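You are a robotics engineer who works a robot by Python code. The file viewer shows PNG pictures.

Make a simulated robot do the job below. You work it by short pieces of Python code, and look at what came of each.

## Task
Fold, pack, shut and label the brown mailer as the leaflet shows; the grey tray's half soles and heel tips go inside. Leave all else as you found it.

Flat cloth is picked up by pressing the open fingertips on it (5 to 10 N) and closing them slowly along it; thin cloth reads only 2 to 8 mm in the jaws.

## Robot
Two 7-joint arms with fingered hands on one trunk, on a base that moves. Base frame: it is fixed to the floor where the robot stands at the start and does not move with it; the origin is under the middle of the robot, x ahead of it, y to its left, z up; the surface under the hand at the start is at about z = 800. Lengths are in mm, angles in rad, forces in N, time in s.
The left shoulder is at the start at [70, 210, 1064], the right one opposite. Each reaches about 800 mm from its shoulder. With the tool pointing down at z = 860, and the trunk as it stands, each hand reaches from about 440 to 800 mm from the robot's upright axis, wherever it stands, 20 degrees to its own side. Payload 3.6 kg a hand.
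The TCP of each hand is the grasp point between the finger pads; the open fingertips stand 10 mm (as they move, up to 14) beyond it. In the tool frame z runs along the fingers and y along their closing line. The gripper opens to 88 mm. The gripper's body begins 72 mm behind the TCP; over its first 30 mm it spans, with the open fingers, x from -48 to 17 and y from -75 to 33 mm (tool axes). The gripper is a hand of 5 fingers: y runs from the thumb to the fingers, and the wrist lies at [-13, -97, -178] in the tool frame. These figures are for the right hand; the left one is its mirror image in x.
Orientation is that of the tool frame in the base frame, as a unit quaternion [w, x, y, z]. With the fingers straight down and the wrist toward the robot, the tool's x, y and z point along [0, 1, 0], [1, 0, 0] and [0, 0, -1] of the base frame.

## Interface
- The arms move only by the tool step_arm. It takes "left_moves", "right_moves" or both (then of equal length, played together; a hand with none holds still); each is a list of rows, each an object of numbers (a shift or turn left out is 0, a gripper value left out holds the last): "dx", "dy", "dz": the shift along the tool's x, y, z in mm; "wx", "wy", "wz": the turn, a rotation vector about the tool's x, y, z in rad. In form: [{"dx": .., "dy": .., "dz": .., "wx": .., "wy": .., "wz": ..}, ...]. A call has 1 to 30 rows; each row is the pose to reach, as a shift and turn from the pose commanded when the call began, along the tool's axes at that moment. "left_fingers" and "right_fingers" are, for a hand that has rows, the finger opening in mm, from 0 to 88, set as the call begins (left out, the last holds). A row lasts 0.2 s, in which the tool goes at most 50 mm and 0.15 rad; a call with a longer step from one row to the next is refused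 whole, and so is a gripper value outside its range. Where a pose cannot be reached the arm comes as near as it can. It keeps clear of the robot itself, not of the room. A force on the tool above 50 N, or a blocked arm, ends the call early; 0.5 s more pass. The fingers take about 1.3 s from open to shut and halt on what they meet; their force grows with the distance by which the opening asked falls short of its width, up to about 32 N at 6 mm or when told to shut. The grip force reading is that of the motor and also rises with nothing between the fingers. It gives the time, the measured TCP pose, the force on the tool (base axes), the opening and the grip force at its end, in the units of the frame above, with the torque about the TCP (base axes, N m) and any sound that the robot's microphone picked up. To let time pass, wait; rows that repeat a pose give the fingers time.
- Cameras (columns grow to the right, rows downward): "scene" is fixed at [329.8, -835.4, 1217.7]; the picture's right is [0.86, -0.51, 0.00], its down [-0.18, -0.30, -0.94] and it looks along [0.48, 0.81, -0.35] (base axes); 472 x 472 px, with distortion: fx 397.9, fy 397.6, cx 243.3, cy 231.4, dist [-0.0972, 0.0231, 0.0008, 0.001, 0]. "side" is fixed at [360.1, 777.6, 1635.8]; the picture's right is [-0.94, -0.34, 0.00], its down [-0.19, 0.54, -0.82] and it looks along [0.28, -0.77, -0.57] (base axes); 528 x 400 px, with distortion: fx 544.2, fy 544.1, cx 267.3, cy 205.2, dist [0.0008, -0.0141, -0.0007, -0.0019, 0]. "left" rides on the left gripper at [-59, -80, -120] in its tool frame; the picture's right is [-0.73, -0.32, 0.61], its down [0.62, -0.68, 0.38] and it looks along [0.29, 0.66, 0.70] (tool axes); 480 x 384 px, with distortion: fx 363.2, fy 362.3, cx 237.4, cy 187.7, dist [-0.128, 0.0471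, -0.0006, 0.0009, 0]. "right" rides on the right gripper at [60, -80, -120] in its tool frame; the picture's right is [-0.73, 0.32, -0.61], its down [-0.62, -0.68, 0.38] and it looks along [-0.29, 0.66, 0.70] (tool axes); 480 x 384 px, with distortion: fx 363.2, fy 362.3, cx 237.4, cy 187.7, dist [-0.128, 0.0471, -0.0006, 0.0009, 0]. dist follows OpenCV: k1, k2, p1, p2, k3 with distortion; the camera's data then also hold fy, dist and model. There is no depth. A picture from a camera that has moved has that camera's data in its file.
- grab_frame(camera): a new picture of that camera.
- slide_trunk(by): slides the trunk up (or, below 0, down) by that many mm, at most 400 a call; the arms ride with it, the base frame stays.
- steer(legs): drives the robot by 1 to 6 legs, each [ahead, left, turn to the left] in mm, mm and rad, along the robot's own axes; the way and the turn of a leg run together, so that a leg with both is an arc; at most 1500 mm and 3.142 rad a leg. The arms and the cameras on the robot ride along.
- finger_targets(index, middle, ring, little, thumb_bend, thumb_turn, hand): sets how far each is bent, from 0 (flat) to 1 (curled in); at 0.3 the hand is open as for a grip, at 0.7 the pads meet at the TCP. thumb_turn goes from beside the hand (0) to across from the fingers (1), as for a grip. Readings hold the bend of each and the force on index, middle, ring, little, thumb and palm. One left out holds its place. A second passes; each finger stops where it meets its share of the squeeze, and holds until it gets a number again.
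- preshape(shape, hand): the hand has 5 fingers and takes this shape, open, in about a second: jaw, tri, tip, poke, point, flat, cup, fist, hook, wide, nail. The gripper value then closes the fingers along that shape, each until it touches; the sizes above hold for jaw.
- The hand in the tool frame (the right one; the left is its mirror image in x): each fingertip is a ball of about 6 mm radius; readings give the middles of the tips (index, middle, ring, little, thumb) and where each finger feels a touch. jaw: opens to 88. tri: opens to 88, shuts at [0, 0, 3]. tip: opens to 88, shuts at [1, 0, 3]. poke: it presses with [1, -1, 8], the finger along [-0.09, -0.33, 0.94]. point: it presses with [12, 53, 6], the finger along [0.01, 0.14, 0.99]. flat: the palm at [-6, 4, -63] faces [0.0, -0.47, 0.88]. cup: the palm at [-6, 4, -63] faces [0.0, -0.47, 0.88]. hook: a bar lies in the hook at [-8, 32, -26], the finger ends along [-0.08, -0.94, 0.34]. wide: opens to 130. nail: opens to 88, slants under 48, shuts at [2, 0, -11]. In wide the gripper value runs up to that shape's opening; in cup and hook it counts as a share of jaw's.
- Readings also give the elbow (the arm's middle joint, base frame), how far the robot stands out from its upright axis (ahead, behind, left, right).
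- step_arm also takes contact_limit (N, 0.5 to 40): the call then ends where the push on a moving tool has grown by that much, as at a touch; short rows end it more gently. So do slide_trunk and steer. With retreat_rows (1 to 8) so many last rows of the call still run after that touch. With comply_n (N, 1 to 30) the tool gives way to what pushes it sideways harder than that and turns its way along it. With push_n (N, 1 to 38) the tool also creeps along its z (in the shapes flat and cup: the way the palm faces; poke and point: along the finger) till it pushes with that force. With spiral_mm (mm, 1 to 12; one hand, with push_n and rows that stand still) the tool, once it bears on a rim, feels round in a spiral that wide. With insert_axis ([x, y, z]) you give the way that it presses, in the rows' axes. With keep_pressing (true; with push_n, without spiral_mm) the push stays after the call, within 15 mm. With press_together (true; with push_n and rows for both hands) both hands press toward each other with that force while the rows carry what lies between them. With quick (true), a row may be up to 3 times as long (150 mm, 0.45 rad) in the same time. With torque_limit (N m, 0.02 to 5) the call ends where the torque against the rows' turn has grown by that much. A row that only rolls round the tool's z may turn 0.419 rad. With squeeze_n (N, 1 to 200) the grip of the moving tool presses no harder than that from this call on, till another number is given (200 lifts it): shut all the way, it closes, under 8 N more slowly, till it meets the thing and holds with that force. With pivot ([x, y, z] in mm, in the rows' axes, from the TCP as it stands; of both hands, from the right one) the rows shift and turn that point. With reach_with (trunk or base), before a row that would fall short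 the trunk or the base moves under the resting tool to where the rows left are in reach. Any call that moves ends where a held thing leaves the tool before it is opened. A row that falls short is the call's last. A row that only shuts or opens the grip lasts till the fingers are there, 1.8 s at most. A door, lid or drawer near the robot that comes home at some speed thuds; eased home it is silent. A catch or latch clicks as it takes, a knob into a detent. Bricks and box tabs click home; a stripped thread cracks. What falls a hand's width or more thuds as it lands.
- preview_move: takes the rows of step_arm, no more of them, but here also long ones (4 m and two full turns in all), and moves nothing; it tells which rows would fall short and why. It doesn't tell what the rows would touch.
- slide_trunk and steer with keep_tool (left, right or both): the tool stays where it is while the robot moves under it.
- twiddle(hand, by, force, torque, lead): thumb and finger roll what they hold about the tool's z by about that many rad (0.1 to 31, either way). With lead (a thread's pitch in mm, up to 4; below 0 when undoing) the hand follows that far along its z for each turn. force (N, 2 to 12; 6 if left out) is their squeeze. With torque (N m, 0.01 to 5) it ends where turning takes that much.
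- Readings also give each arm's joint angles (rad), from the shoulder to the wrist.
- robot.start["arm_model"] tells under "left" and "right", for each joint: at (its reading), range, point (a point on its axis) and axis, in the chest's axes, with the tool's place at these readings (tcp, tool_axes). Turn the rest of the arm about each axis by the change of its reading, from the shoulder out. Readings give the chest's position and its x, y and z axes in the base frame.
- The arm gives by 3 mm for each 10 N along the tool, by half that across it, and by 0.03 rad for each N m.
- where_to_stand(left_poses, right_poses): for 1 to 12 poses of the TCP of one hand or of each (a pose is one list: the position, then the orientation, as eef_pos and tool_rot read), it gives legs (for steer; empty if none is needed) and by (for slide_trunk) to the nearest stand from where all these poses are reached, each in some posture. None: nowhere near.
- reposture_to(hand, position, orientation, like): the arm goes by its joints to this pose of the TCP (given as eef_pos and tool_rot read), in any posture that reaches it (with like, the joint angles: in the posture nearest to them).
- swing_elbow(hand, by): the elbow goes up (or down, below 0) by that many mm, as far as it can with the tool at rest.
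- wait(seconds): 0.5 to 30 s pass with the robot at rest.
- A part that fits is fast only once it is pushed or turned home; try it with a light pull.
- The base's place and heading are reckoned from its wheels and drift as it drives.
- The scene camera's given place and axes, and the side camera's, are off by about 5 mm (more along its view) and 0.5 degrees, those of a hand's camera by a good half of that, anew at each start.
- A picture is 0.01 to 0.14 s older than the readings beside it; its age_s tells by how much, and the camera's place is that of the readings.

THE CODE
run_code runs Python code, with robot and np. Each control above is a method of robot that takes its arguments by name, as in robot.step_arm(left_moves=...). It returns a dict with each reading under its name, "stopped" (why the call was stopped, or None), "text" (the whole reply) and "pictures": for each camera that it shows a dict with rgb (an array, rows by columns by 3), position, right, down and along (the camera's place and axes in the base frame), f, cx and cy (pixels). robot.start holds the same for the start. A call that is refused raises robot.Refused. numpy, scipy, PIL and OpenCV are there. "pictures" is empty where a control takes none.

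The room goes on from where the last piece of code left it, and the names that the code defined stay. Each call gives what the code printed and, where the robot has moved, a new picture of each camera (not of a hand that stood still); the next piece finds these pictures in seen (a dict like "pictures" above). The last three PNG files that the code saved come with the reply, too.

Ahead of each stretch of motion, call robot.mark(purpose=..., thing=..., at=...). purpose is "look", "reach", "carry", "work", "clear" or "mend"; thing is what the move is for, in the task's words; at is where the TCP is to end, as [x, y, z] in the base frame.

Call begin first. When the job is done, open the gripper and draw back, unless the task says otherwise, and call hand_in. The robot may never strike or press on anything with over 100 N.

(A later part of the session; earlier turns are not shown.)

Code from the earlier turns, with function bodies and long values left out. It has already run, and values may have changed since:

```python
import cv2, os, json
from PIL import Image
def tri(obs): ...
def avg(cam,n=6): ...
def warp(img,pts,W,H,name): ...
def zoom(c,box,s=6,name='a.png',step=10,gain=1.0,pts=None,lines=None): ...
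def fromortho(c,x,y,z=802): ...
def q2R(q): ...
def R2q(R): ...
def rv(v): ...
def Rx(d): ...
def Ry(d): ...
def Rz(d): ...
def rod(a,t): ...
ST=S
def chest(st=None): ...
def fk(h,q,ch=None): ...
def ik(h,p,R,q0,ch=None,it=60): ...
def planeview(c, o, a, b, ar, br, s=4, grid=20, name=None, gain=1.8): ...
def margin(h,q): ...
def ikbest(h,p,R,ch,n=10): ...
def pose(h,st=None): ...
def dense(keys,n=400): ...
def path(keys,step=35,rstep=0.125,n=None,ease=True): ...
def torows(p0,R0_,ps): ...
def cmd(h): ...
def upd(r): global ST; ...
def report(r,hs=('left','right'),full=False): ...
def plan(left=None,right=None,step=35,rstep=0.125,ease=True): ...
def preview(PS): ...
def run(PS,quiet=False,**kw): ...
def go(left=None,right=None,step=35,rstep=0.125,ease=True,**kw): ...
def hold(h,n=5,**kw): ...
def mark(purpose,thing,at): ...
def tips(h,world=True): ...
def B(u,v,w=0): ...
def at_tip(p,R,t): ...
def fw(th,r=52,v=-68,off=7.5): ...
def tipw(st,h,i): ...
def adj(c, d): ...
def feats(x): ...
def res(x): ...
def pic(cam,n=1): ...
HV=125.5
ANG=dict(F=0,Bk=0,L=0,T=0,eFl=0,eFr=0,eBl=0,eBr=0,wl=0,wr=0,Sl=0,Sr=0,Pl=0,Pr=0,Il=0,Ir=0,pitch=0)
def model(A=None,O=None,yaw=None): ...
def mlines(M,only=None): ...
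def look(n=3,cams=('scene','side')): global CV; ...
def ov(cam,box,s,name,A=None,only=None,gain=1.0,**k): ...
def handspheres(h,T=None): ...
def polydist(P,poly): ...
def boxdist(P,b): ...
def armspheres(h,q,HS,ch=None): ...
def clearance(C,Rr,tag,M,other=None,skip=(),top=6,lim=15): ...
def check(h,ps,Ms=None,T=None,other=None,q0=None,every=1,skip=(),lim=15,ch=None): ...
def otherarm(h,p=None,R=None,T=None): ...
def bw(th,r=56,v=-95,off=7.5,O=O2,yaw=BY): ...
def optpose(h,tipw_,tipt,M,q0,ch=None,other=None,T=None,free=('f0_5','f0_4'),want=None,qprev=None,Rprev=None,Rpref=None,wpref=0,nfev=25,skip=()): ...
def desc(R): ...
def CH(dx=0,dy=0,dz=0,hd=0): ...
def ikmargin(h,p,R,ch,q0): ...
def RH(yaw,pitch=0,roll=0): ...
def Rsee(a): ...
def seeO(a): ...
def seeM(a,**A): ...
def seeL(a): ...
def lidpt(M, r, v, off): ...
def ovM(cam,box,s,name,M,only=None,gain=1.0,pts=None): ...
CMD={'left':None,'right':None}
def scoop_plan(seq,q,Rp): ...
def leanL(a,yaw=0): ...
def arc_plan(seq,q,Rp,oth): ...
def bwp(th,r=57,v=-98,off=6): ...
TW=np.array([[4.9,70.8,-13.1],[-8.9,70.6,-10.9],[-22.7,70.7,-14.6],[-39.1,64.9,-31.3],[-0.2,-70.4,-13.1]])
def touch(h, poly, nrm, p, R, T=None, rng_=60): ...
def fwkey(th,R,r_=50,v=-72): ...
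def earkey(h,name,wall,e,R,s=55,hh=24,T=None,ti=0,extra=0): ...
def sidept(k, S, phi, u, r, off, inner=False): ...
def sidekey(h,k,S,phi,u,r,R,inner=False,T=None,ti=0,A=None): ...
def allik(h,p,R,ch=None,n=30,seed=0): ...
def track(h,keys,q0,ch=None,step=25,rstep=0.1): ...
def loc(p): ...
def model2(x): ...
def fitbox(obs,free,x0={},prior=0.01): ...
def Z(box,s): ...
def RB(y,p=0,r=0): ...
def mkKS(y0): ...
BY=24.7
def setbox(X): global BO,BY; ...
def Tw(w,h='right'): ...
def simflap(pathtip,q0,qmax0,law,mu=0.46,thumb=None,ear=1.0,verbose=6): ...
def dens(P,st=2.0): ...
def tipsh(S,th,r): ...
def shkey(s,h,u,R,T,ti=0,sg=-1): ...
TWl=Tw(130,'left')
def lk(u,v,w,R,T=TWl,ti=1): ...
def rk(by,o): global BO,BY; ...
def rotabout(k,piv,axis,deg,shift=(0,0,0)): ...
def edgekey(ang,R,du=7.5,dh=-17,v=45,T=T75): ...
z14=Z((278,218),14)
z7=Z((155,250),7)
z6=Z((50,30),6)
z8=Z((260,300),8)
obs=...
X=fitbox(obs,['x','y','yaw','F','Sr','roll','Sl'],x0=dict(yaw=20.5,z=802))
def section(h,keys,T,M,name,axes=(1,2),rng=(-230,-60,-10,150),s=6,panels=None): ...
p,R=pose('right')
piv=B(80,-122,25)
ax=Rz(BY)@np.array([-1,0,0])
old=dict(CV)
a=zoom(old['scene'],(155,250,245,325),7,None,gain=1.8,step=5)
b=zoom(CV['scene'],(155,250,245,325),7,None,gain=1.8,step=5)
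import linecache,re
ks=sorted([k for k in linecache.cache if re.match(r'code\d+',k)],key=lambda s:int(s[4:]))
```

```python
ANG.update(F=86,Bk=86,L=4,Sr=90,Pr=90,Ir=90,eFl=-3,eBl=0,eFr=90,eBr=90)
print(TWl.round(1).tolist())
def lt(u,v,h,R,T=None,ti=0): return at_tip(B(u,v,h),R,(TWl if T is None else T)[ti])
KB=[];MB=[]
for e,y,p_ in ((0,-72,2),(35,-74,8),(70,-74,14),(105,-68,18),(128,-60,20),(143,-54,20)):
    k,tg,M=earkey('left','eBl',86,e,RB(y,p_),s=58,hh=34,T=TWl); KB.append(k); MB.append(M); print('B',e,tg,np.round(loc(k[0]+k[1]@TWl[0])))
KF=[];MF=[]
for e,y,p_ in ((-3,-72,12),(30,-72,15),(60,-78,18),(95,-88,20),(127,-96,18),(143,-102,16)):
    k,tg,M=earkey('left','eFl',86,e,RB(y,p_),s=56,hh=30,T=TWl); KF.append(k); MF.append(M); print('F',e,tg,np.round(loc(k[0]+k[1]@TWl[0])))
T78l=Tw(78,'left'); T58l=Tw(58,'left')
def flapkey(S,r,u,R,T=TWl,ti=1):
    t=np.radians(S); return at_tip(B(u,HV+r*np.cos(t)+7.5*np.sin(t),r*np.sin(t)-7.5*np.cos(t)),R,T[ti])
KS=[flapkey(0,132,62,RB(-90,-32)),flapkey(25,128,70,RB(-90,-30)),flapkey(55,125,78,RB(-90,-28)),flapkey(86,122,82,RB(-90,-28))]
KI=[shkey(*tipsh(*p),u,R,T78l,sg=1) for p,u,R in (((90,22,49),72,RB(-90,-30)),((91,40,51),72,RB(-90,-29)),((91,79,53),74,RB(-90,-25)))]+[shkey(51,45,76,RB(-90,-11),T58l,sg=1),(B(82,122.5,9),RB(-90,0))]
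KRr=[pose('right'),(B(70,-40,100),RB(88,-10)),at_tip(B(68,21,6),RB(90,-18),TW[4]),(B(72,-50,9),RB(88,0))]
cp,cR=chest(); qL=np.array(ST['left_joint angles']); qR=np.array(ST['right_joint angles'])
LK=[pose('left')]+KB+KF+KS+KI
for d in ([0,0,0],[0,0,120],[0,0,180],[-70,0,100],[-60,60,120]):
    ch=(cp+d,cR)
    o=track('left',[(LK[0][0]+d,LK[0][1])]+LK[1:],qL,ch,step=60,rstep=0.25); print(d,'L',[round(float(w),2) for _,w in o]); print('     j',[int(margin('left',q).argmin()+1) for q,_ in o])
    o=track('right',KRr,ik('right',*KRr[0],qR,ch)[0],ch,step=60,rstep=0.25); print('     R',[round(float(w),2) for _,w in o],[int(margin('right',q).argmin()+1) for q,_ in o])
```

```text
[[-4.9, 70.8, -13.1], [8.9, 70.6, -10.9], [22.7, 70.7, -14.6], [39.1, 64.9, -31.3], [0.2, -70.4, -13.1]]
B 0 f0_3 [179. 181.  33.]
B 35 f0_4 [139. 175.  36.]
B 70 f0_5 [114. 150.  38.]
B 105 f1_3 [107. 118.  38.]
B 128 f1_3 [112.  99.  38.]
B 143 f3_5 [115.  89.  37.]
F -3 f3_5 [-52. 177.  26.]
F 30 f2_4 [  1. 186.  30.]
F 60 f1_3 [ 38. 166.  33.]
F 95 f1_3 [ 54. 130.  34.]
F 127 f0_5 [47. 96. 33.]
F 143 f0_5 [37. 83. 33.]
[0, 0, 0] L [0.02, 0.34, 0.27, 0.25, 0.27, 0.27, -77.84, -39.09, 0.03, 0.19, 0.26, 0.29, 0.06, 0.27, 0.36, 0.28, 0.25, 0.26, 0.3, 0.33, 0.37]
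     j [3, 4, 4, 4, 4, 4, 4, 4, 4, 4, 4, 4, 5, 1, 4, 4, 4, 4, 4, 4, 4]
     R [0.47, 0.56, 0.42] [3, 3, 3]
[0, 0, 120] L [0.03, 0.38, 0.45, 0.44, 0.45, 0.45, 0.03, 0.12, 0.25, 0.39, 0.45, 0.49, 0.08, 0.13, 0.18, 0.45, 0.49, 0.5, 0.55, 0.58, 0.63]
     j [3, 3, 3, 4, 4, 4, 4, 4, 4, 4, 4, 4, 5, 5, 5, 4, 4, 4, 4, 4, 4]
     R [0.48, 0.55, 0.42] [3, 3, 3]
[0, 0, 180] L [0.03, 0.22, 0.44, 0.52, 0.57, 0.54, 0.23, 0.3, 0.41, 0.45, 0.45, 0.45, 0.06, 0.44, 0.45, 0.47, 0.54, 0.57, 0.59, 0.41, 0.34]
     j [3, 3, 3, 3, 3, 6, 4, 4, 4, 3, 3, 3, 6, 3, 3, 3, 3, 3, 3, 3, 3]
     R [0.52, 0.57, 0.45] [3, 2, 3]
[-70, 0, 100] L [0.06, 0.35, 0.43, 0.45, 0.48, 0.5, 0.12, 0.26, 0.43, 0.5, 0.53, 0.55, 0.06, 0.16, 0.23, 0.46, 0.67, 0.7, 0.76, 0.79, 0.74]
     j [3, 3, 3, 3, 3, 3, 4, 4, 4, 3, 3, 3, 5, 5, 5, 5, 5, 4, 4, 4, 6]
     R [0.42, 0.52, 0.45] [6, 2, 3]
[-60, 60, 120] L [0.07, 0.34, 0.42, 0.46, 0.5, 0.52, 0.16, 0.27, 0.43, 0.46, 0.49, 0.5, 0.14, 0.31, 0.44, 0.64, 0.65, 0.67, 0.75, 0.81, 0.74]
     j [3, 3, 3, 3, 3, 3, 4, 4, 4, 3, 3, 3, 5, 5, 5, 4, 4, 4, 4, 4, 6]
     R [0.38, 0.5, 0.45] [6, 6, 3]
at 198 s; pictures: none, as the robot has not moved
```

```python
mark('reach','left ears of the brown mailer (trunk up for reach, left hand off the lid)',pose('left')[0]+[0,0,170])
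r=upd(robot.slide_trunk(by=170,keep_tool='right')); CMD['left']=None; CMD['right']=None; report(r)
look(4,('scene','side','right','left'))
ov('side',(230,130,420,400),3.5,'a.png',gain=1.2)
ov('right',(40,0,480,350),2.4,'c.png',gain=1.4)
```

```text
t 201.3 stopped None [] {'right_touch': [[7.5, 9.8, 6.5], [-6.6, 11.7, 6.5], None, [-41.1, 12.4, -61.2], [0.5, -0.4, 1.0]]}
  left [609.6, -27.1, 1229.4] F [0.6, -0.1, -0.1] w 76.5 ff [0.0, 0.0, 0.0, 0.0, 0.1, 0.0]  q [2.38, 0.47, -2.19, 2.43, 0.72, -1.41, 2.17]
  right [618.0, -215.0, 811.0] F [-1.2, -0.3, 22.0] w 14.8 ff [14.1, 4.0, 0.2, 1.5, 6.0, 3.0]  q [1.21, 0.48, -2.05, 1.09, -0.66, 0.78, 1.34]
at 201 s; pictures: scene, left, side, a.png, c.png
```

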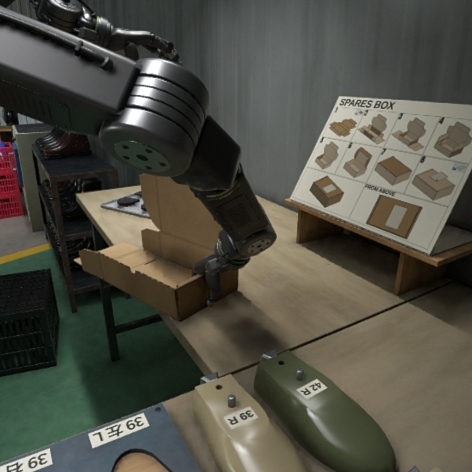

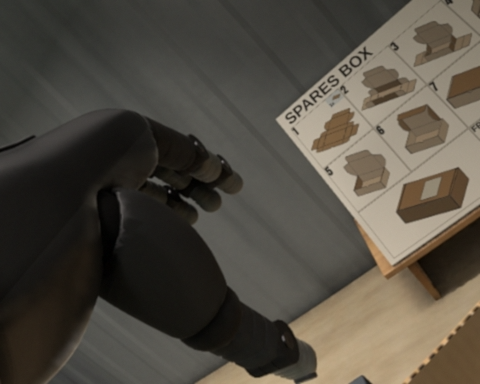

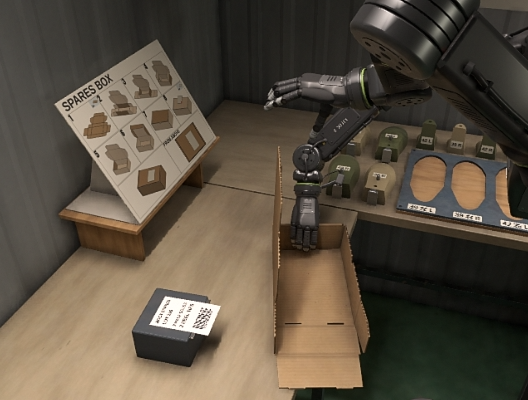

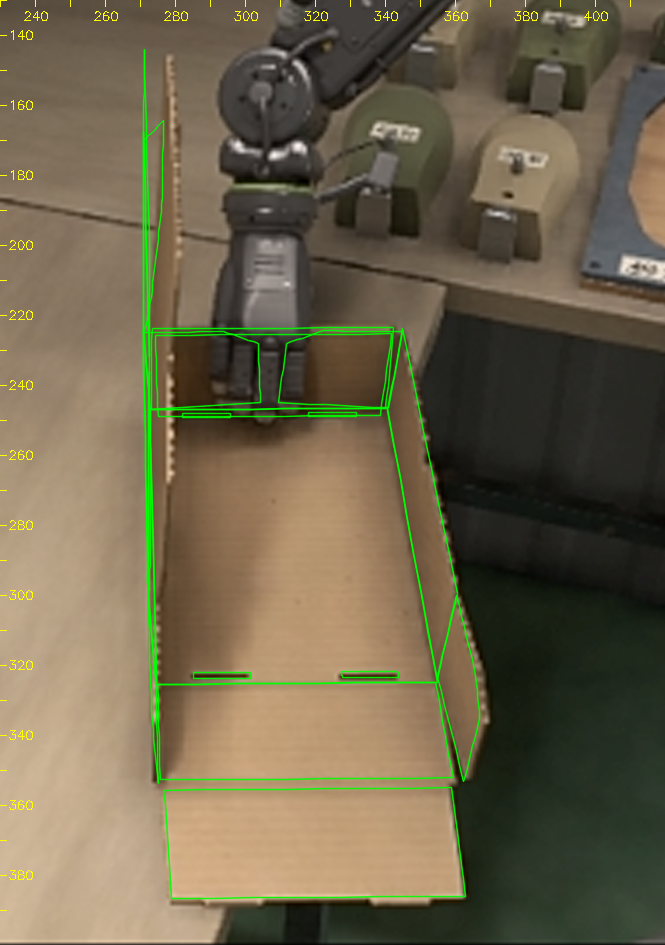

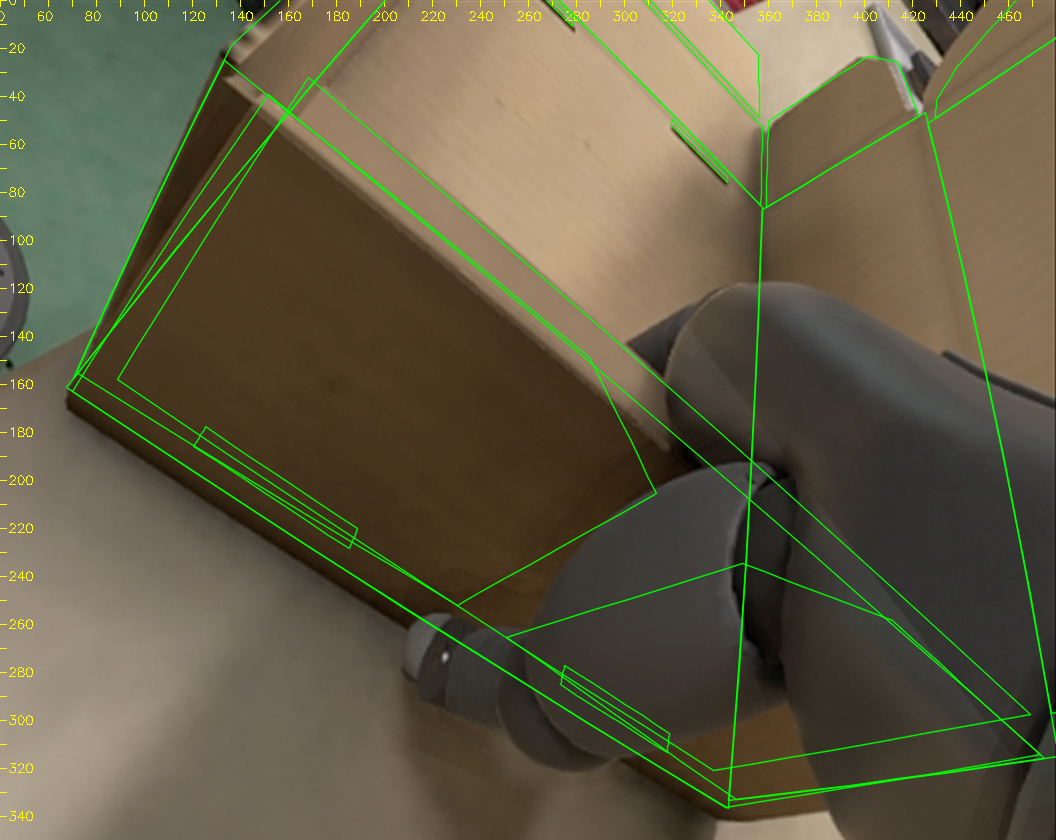

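```python
ANG.update(Bk=86.5,L=7,wl=0,wr=10)
oR=otherarm('right')
KA=[lt(200,200,330,RB(-45,-20)),lt(195,215,170,RB(-62,-6)),lt(190,195,70,RB(-70,0))]
KB=[];MB=[]
for e,y,p_ in ((-4,-72,2),(35,-74,8),(70,-74,14),(105,-70,18),(126,-62,20),(148,-52,20)):
    k,tg,M=earkey('left','eBl',86.5,e,RB(y,p_),s=57,hh=32,T=TWl); KB.append(k); MB.append(M); print('B',e,tg,np.round(loc(k[0]+k[1]@TWl[0])))
PA=plan(left=KA+KB[:1],step=45); q=check('left',PA['left'],model(),TWl,oR,lim=35)
q=check('left',KB,MB,TWl,oR,lim=25,q0=q)
PA=plan(left=KA+KB[:1],step=45,rstep=0.14); 
P1=path([cmd('left')]+KA+KB[:1],45,0.14)+path(KB[:5],20,0.1)
preview({'left':P1})
```

```text
B -4 f0_3 [184. 179.  31.]
B 35 f0_4 [139. 175.  34.]
B 70 f0_5 [115. 150.  35.]
B 105 f1_3 [108. 119.  35.]
B 126 f1_3 [111. 101.  35.]
B 148 f3_5 [117.  87.  35.]
0 [ 605.   -7. 1223.] ik 0/0 m0.03 j4 []
1 [ 595.   34. 1208.] ik 18/1 m0.03 j4 []
2 [ 586.   72. 1188.] ik 26/2 m0.03 j3 []
3 [ 578.  108. 1164.] ik 21/2 m0.03 j3 []
4 [ 571.  140. 1135.] ik 7/1 m0.03 j3 []
5 [ 567.  164. 1099.] ik 0/0 m0.04 j3 []
6 [ 565.  179. 1059.] ik 0/0 m0.03 j3 []
7 [ 564.  190. 1016.] ik 0/0 m0.03 j3 []
8 [563. 196. 973.] ik 0/0 m0.03 j3 []
9 [564. 195. 929.] ik 0/0 m0.03 j3 []
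10 [569. 189. 885.] ik 0/0 m0.16 j3 []
11 [572. 178. 843.] ik 0/0 m0.28 j3 [(13.0, 'eBl', 'f0_4')]
12 [573. 168. 823.] ik 0/0 m0.28 j3 [(5.3, 'eBl', 'f0_3'), (25.6, 'table', 'f1_5'), (30.7, 'Sl', 'f0_5')]
0 [573. 168. 823.] ik 0/0 m0.28 j3 [(0.5, 'eBl', 'f0_3')]
1 [534. 151. 833.] ik 0/0 m0.26 j3 [(0.5, 'eBl', 'f0_4'), (24.7, 'Sl', 'f1_5')]
2 [520. 119. 842.] ik 0/0 m0.38 j3 [(0.5, 'eBl', 'f0_5')]
3 [520.  84. 848.] ik 0/0 m0.46 j3 [(0.5, 'eBl', 'f1_3'), (13.5, 'Bk', 'f3_5'), (15.4, 'wl', 'f3_3'), (22.9, 'L', 'f3_4')]
4 [522.  62. 850.] ik 0/0 m0.52 j3 [(0.5, 'eBl', 'f1_3'), (9.4, 'Bk', 'f3_5'), (13.5, 'wl', 'f3_4'), (14.3, 'L', 'f3_4')]
5 [524.  41. 850.] ik 0/0 m0.52 j6 [(0.5, 'eBl', 'f3_5'), (8.1, 'Bk', 'f3_5'), (11.6, 'L', 'f3_4'), (12.4, 'wl', 'f3_4')]
22 rows; left hand would fall short: row 2, 3, 4, 5, 6, 7, 8, 9, 10 (row 2: joint 4 at its end (1 is at the shoulder); short by 30.0 mm and 0.052 rad; another posture of the arm reaches the last pose; with reach_with the robot looks for a place from which the rows are in reach)
left fingertips at the last pose, as now bent (base frame): [[551.0, 32.0, 831.0], [560.0, 43.0, 832.0], [571.0, 52.0, 835.0], [583.0, 59.0, 848.0], [493.0, 91.0, 862.0]]
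at 201 s; pictures: scene, side
```

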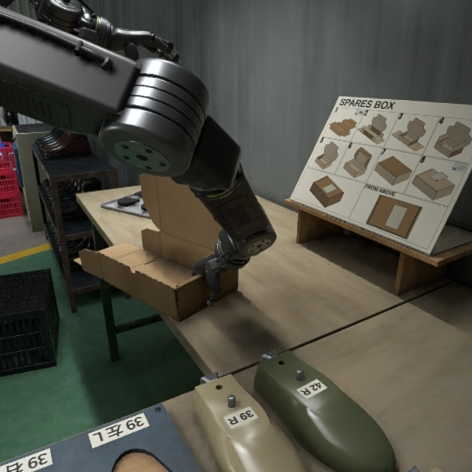

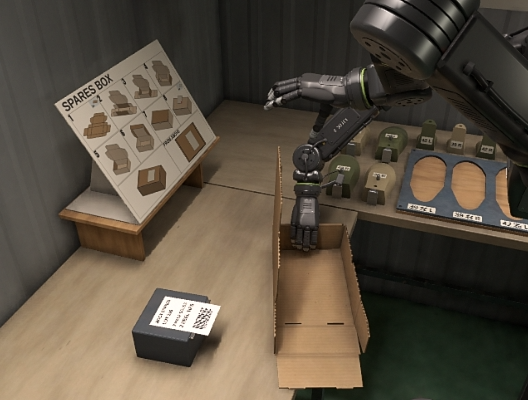

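```python
KA=[lt(270,135,350,RB(-32,-14)),lt(235,200,190,RB(-55,-2)),lt(196,196,75,RB(-70,1))]
P0=path([cmd('left')]+KA+KB[:1],45,0.14)
q=check('left',P0,model(),TWl,oR,lim=35)
P1=P0+path(KB[:5],20,0.1)
preview({'left':P1})
```

```text
0 [ 617.   -9. 1220.] ik 0/0 m0.09 j4 []
1 [ 630.   27. 1200.] ik 0/0 m0.11 j4 []
2 [ 639.   62. 1176.] ik 0/0 m0.11 j3 []
3 [ 645.   94. 1148.] ik 0/0 m0.03 j3 []
4 [ 646.  123. 1115.] ik 0/0 m0.04 j3 []
5 [ 638.  148. 1081.] ik 0/0 m0.04 j3 []
6 [ 624.  170. 1047.] ik 0/0 m0.04 j3 []
7 [ 609.  186. 1009.] ik 0/0 m0.03 j3 []
8 [597. 191. 968.] ik 0/0 m0.03 j3 []
9 [587. 190. 926.] ik 0/0 m0.03 j3 []
10 [579. 188. 884.] ik 0/0 m0.12 j3 []
11 [574. 179. 842.] ik 0/0 m0.28 j3 [(14.3, 'eBl', 'f0_4')]
12 [573. 168. 823.] ik 0/0 m0.28 j3 [(5.3, 'eBl', 'f0_3'), (25.6, 'table', 'f1_5'), (30.7, 'Sl', 'f0_5')]
22 rows; every row is in reach
left fingertips at the last pose, as now bent (base frame): [[551.0, 32.0, 831.0], [560.0, 43.0, 832.0], [571.0, 52.0, 835.0], [583.0, 59.0, 848.0], [493.0, 91.0, 862.0]]
at 201 s; pictures: scene, side
```

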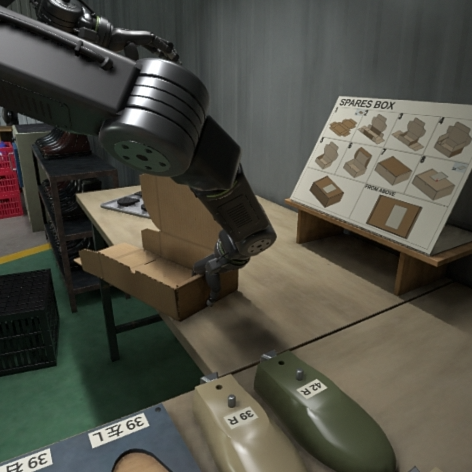

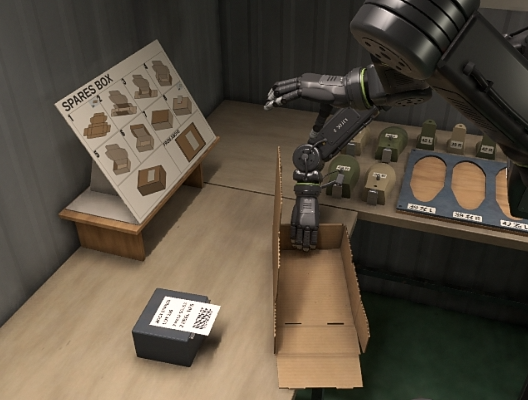

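```python
mark('reach','back left ear of the brown mailer',KB[0][0])
r=run({'left':P0},left_fingers=130)
mark('work','back left ear of the brown mailer: fold it in',KB[-1][0])
r=run({'left':path(KB[:5],20,0.1)})
look(2,('scene','side','left','right'))
ov('side',(230,230,420,400),4.5,'a.png',dict(eBl=126),gain=1.2)
ov('right',(200,0,480,200),3.5,'c.png',dict(eBl=126),gain=1.4)
ov('left',(0,0,480,384),2,'b.png',dict(eBl=126),gain=1.4)
```

```text
t 205.4 stopped None [] {'right_touch': [[7.6, 11.6, 7.2], [-7.0, 12.0, 6.9], None, [-41.1, 13.5, -61.7], [-0.6, 0.0, 1.2]], "left joints allow a turn about the tool's z of": [0.0, 0.0]}
  left [575.1, 169.5, 822.8] F [0.1, -0.8, 0.2] w 129.1 ff [0.1, 0.0, 0.0, 0.0, 0.0, 0.1]  err [ 2.4  1.  -0.4] 0.3deg q [1.22, 1.05, -2.09, 1.63, 1.65, -0.18, -0.5]
t 207.7 stopped None [] {'left_touch': [None, [10.5, 78.7, -27.8], None, [41.7, 70.1, -30.9], None], 'right_touch': [[7.6, 10.8, 6.8], [-6.6, 10.9, 6.8], None, [-41.0, 12.6, -60.2], [-0.2, -2.3, 0.7]], "left joints allow a turn about the tool's z of": [2.094, -1.92]}
  left [524.4, 63.2, 850.1] F [-0.6, 1.5, 0.2] w 129.8 ff [0.1, 0.9, 0.1, 0.8, 0.0, 0.0]  err [ 2.2  0.8 -0.1] 0.4deg q [1.15, 0.86, -1.88, 1.94, 0.84, -0.87, 0.64]
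at 208 s; pictures: scene, left, side, a.png, c.png, b.png
```

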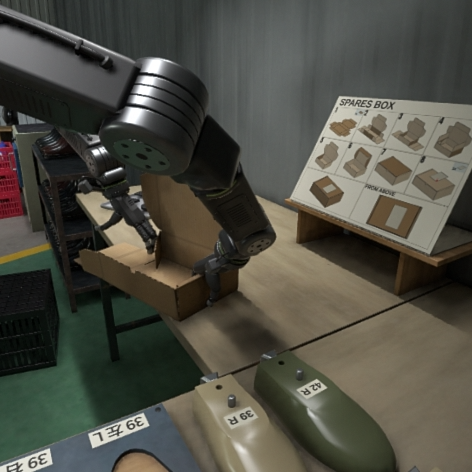

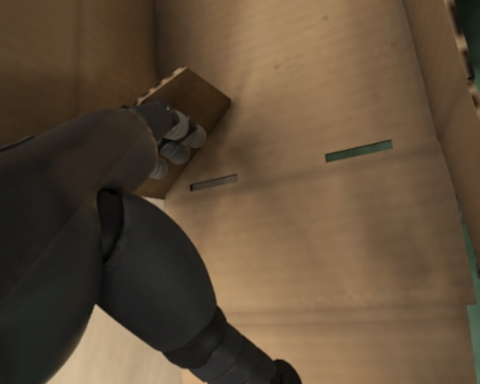

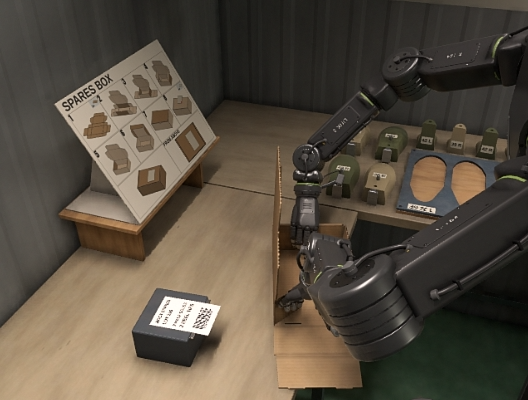

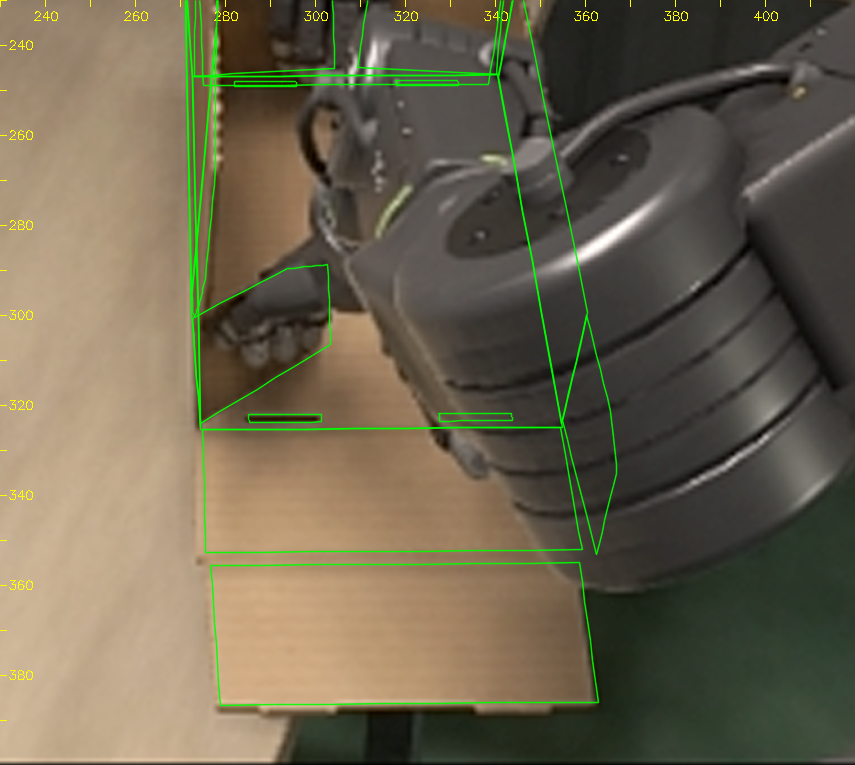

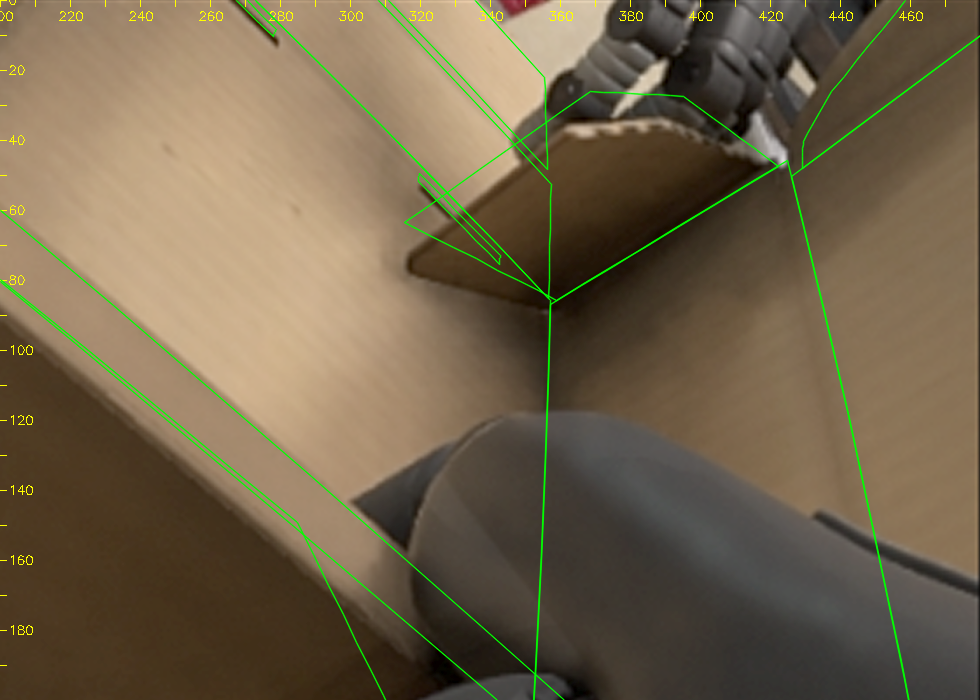

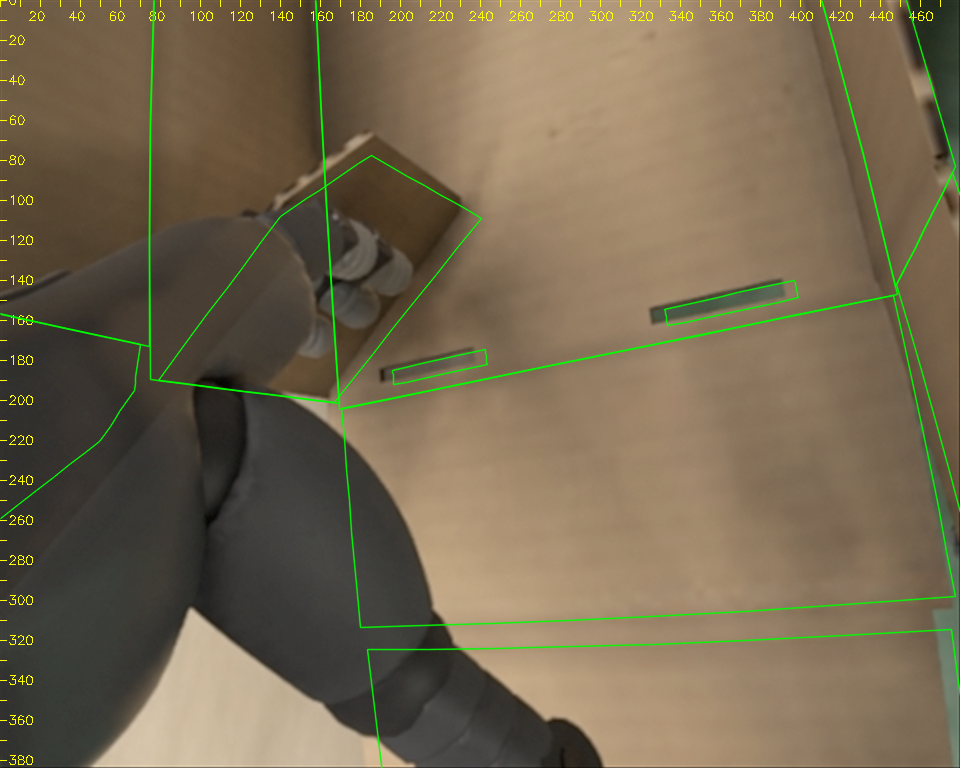

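```python
k,tg,M=earkey('left','eBl',88,146,RB(-44,20),s=56,hh=30,T=TWl); print(tg,np.round(loc(k[0]+k[1]@TWl[0])),np.round(loc(k[0]+k[1]@TWl[4])))
check('left',[k],M,TWl,oR,lim=25)
r=go(left=[k],step=8,rstep=0.08,contact_limit=3.5)
print(np.round([loc(t) for t in tips('left')],1))
look(2,('scene','side','left','right'))
ov('right',(200,0,480,200),3.5,'c.png',dict(eBl=143,Bk=89),gain=1.4)
ov('left',(0,0,480,384),2,'b.png',dict(eBl=143,Bk=89),gain=1.4)
```

```text
f3_5 [121.  86.  32.] [ 29. 182.  80.]
0 [523.  33. 846.] ik 0/0 m0.39 j6 [(0.6, 'eBl', 'f3_5'), (6.6, 'Bk', 'f3_5'), (11.8, 'L', 'f3_4'), (12.6, 'wl', 'f3_3'), (22.6, 'base', 'f1_5')]
t 209.8 stopped None [] {'left_touch': [None, [10.0, 78.8, -27.8], None, None, None], 'right_touch': [[8.6, 10.9, 6.9], [-6.4, 10.9, 6.3], None, [-40.9, 13.4, -60.7], [-0.5, -0.2, 0.3]], "left joints allow a turn about the tool's z of": [2.269, -1.92]}
  left [525.9, 32.0, 846.3] F [-1.3, 0.1, -0.5] w 130.1 ff [0.0, 0.9, 0.1, 0.1, 0.0, 0.1]  err [ 2.7 -1.  -0.1] 0.4deg q [1.08, 0.77, -1.81, 1.94, 0.71, -1.02, 1.04]
[[123.1  83.5  32.1]
 [131.7  95.8  29.5]
 [143.3 103.2  32.5]
 [154.9 113.9  53.2]
 [ 30.  180.1  79.8]]
at 210 s; pictures: scene, left, side, c.png, b.png
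```

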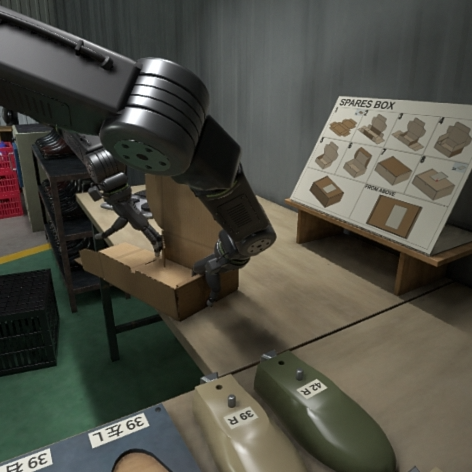

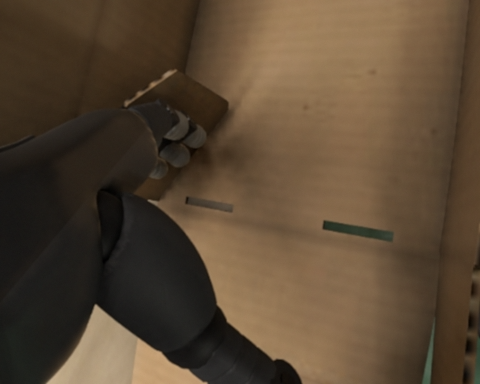

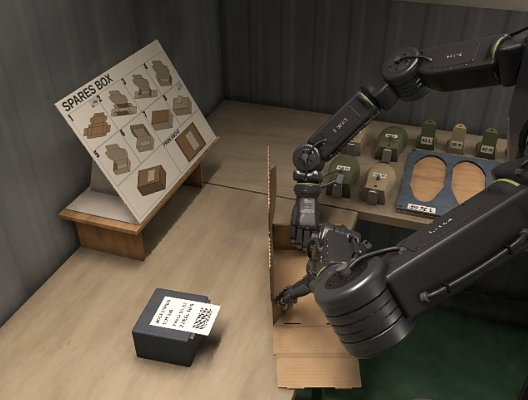

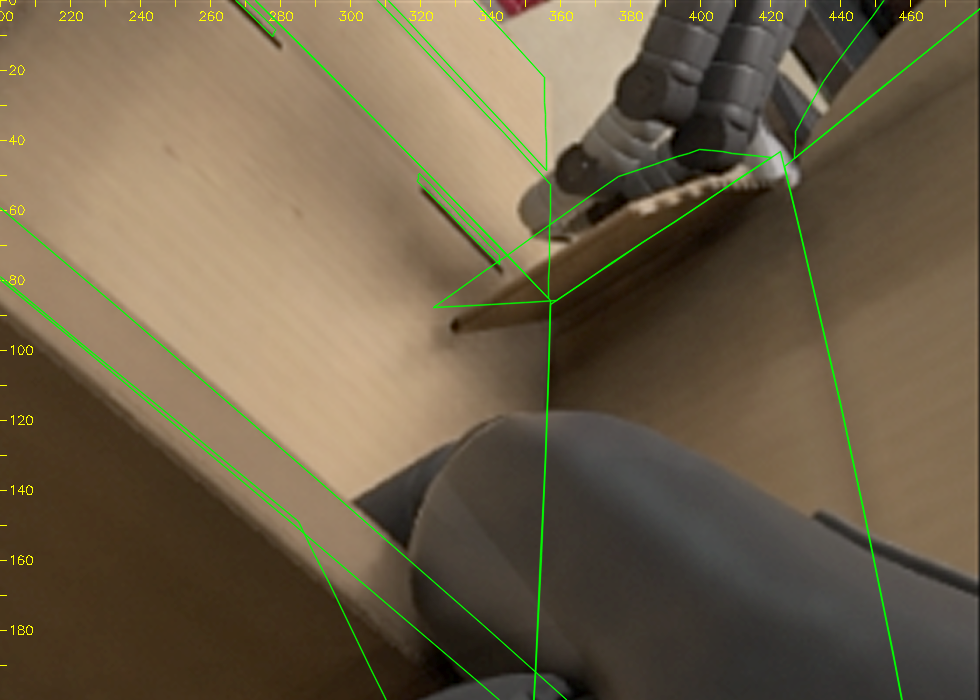

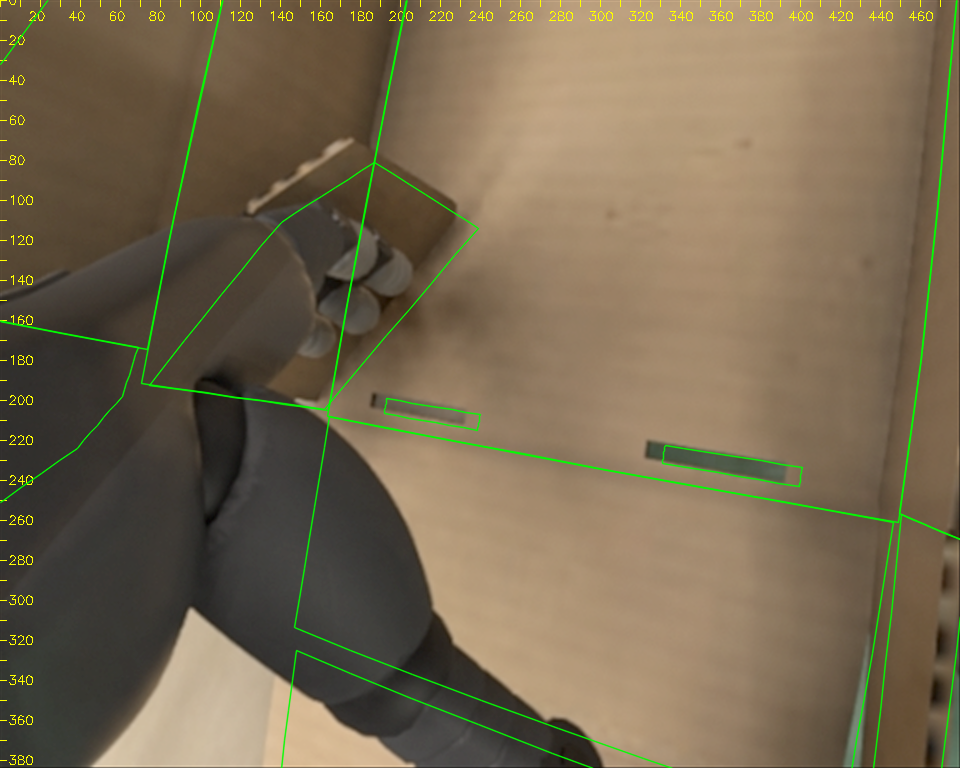

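```python
zr=Z((200,0),3.5); zl=Z((0,0),2)
zoom(CV['side'],(240,130,380,400),4,'a.png',gain=1.4)
obs=[('right','eBl',1,zr(455,326)),('right','slot1l',None,zr(461,232)),('right','eBl',3,zr(640,212)),
('left','eBl',1,zl(457,204)),('left','eBl',2,zl(347,143)),('left','eBl',3,zl(253,208)),('left','slot1l',None,zl(418,409)),('left','slot0l',None,zl(715,462)),
('side','Il',1,(362.3,386.3)),('side','Il',2,(278,387.2)),('scene','base',3,z7(802-630,490)),('scene','base',2,z7(1204-630,268))]
X=fitbox(obs,['x','y','yaw','Bk','eBl'],x0=dict(eBl=148,z=802))
```

```text
{'x': 504.4, 'y': -121.7, 'yaw': 20.1, 'Bk': 86.8, 'eBl': 148.6}
[[0.1, 1.4], [0.0, -0.5], [8.3, -2.8], [-0.1, 1.4], [-0.6, 0.3], [0.7, -0.0], [1.4, 0.5], [1.1, 0.2], [-0.9, -0.0], [-0.6, -0.5], [0.6, 1.4], [0.9, 0.3]]
at 210 s; pictures: a.png
```

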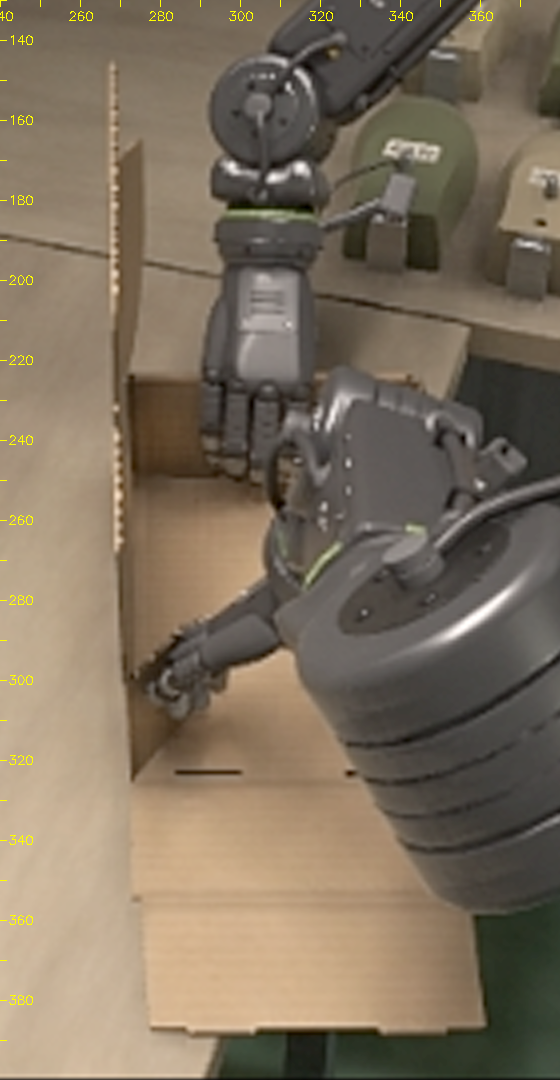

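```python
X['eBl']=75; setbox(X); ANG.update(L=4,Bk=86)
for y,p_,ro in ((-22,24,0),(-15,24,0),(-22,20,0),(-25,24,-10),(-25,24,10)):
    k,tg,M=earkey('left','eBl',86,163,RB(y,p_,ro),s=60,hh=32,T=TWl); print(y,p_,ro,tg,np.round(loc(k[0]+k[1]@TWl[0])),np.round(loc(k[0]+k[1]@TWl[4])),end=' ')
    check('left',[k],M,TWl,oR,lim=25)
```

```text
-22 24 0 f1_3 [135.  70.  34.] [ 17. 124.  92.] 0 [537.  -2. 854.] ik 0/0 m0.19 j6 [(0.5, 'eBl', 'f1_3'), (7.3, 'Bk', 'f3_5'), (11.4, 'L', 'f3_4'), (12.9, 'wl', 'f3_4'), (23.7, 'F', 'f4_5')]
-15 24 0 f1_3 [136.  70.  34.] [ 13. 108.  91.] 0 [538. -11. 854.] ik 0/0 m0.14 j6 [(0.5, 'eBl', 'f1_3'), (10.7, 'Bk', 'f3_5'), (14.8, 'L', 'f3_4'), (15.9, 'wl', 'f3_4'), (20.9, 'F', 'f4_5')]
-22 20 0 f1_4 [136.  70.  34.] [ 15. 124.  82.] 0 [537.  -2. 849.] ik 0/0 m0.20 j6 [(0.6, 'eBl', 'f1_4'), (7.0, 'Bk', 'f3_5'), (11.8, 'L', 'f3_4'), (13.2, 'wl', 'f3_4'), (16.5, 'F', 'f4_5'), (17.5, 'eFl', 'f4_5')]
-25 24 -10 f1_3 [134.  71.  34.] [ 19. 130.  91.] 0 [536.  -1. 853.] ik 0/0 m0.38 j6 [(0.5, 'eBl', 'f1_3'), (7.0, 'Bk', 'f3_5'), (13.2, 'L', 'f3_3'), (13.6, 'wl', 'f3_3'), (23.1, 'base', 'f1_5')]
-25 24 10 f3_5 [133.  71.  34.] [ 18. 130.  92.] 0 [536.   4. 855.] ik 0/0 m0.06 j6 [(0.5, 'eBl', 'f3_5'), (6.4, 'Bk', 'f3_5'), (9.8, 'L', 'f3_4'), (12.8, 'wl', 'f3_4')]
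at 210 s; pictures: none, as the robot has not moved
```

```python
k,tg,M=earkey('left','eBl',86,162,RB(-25,23,-8),s=60,hh=32,T=TWl)
mark('work','back left ear of the brown mailer: crease it',k[0])
r=go(left=[k],step=8,rstep=0.09,contact_limit=3)
print(np.round([loc(t) for t in tips('left')],1))
look(2,('scene','side','left','right'))
ov('right',(200,0,480,200),3.5,'c.png',dict(eBl=162),gain=1.4)
ov('left',(0,0,480,384),2,'b.png',dict(eBl=162),gain=1.4)
```

```text
t 212.1 stopped None [] {'left_touch': [None, [10.0, 71.7, -48.4], None, None, None], 'right_touch': [[8.3, 10.4, 7.7], [-7.5, 10.1, 6.7], None, [-41.3, 12.9, -60.9], [-0.5, -0.9, 0.5]], "left joints allow a turn about the tool's z of": [0.698, -1.92]}
  left [538.4, 0.6, 851.0] F [-0.8, 0.4, 1.1] w 130.1 ff [0.1, 0.8, 0.0, 0.0, 0.0, 0.0]  err [ 2.7  0.6 -1.2] 0.5deg q [1.01, 0.72, -1.68, 1.87, 0.78, -1.08, 1.34]
[[137.   70.2  33.7]
 [141.2  83.7  30.1]
 [148.2  95.9  30.5]
 [157.  112.   48.9]
 [ 19.7 130.4  87.5]]
at 212 s; pictures: scene, left, side, c.png, b.png
```

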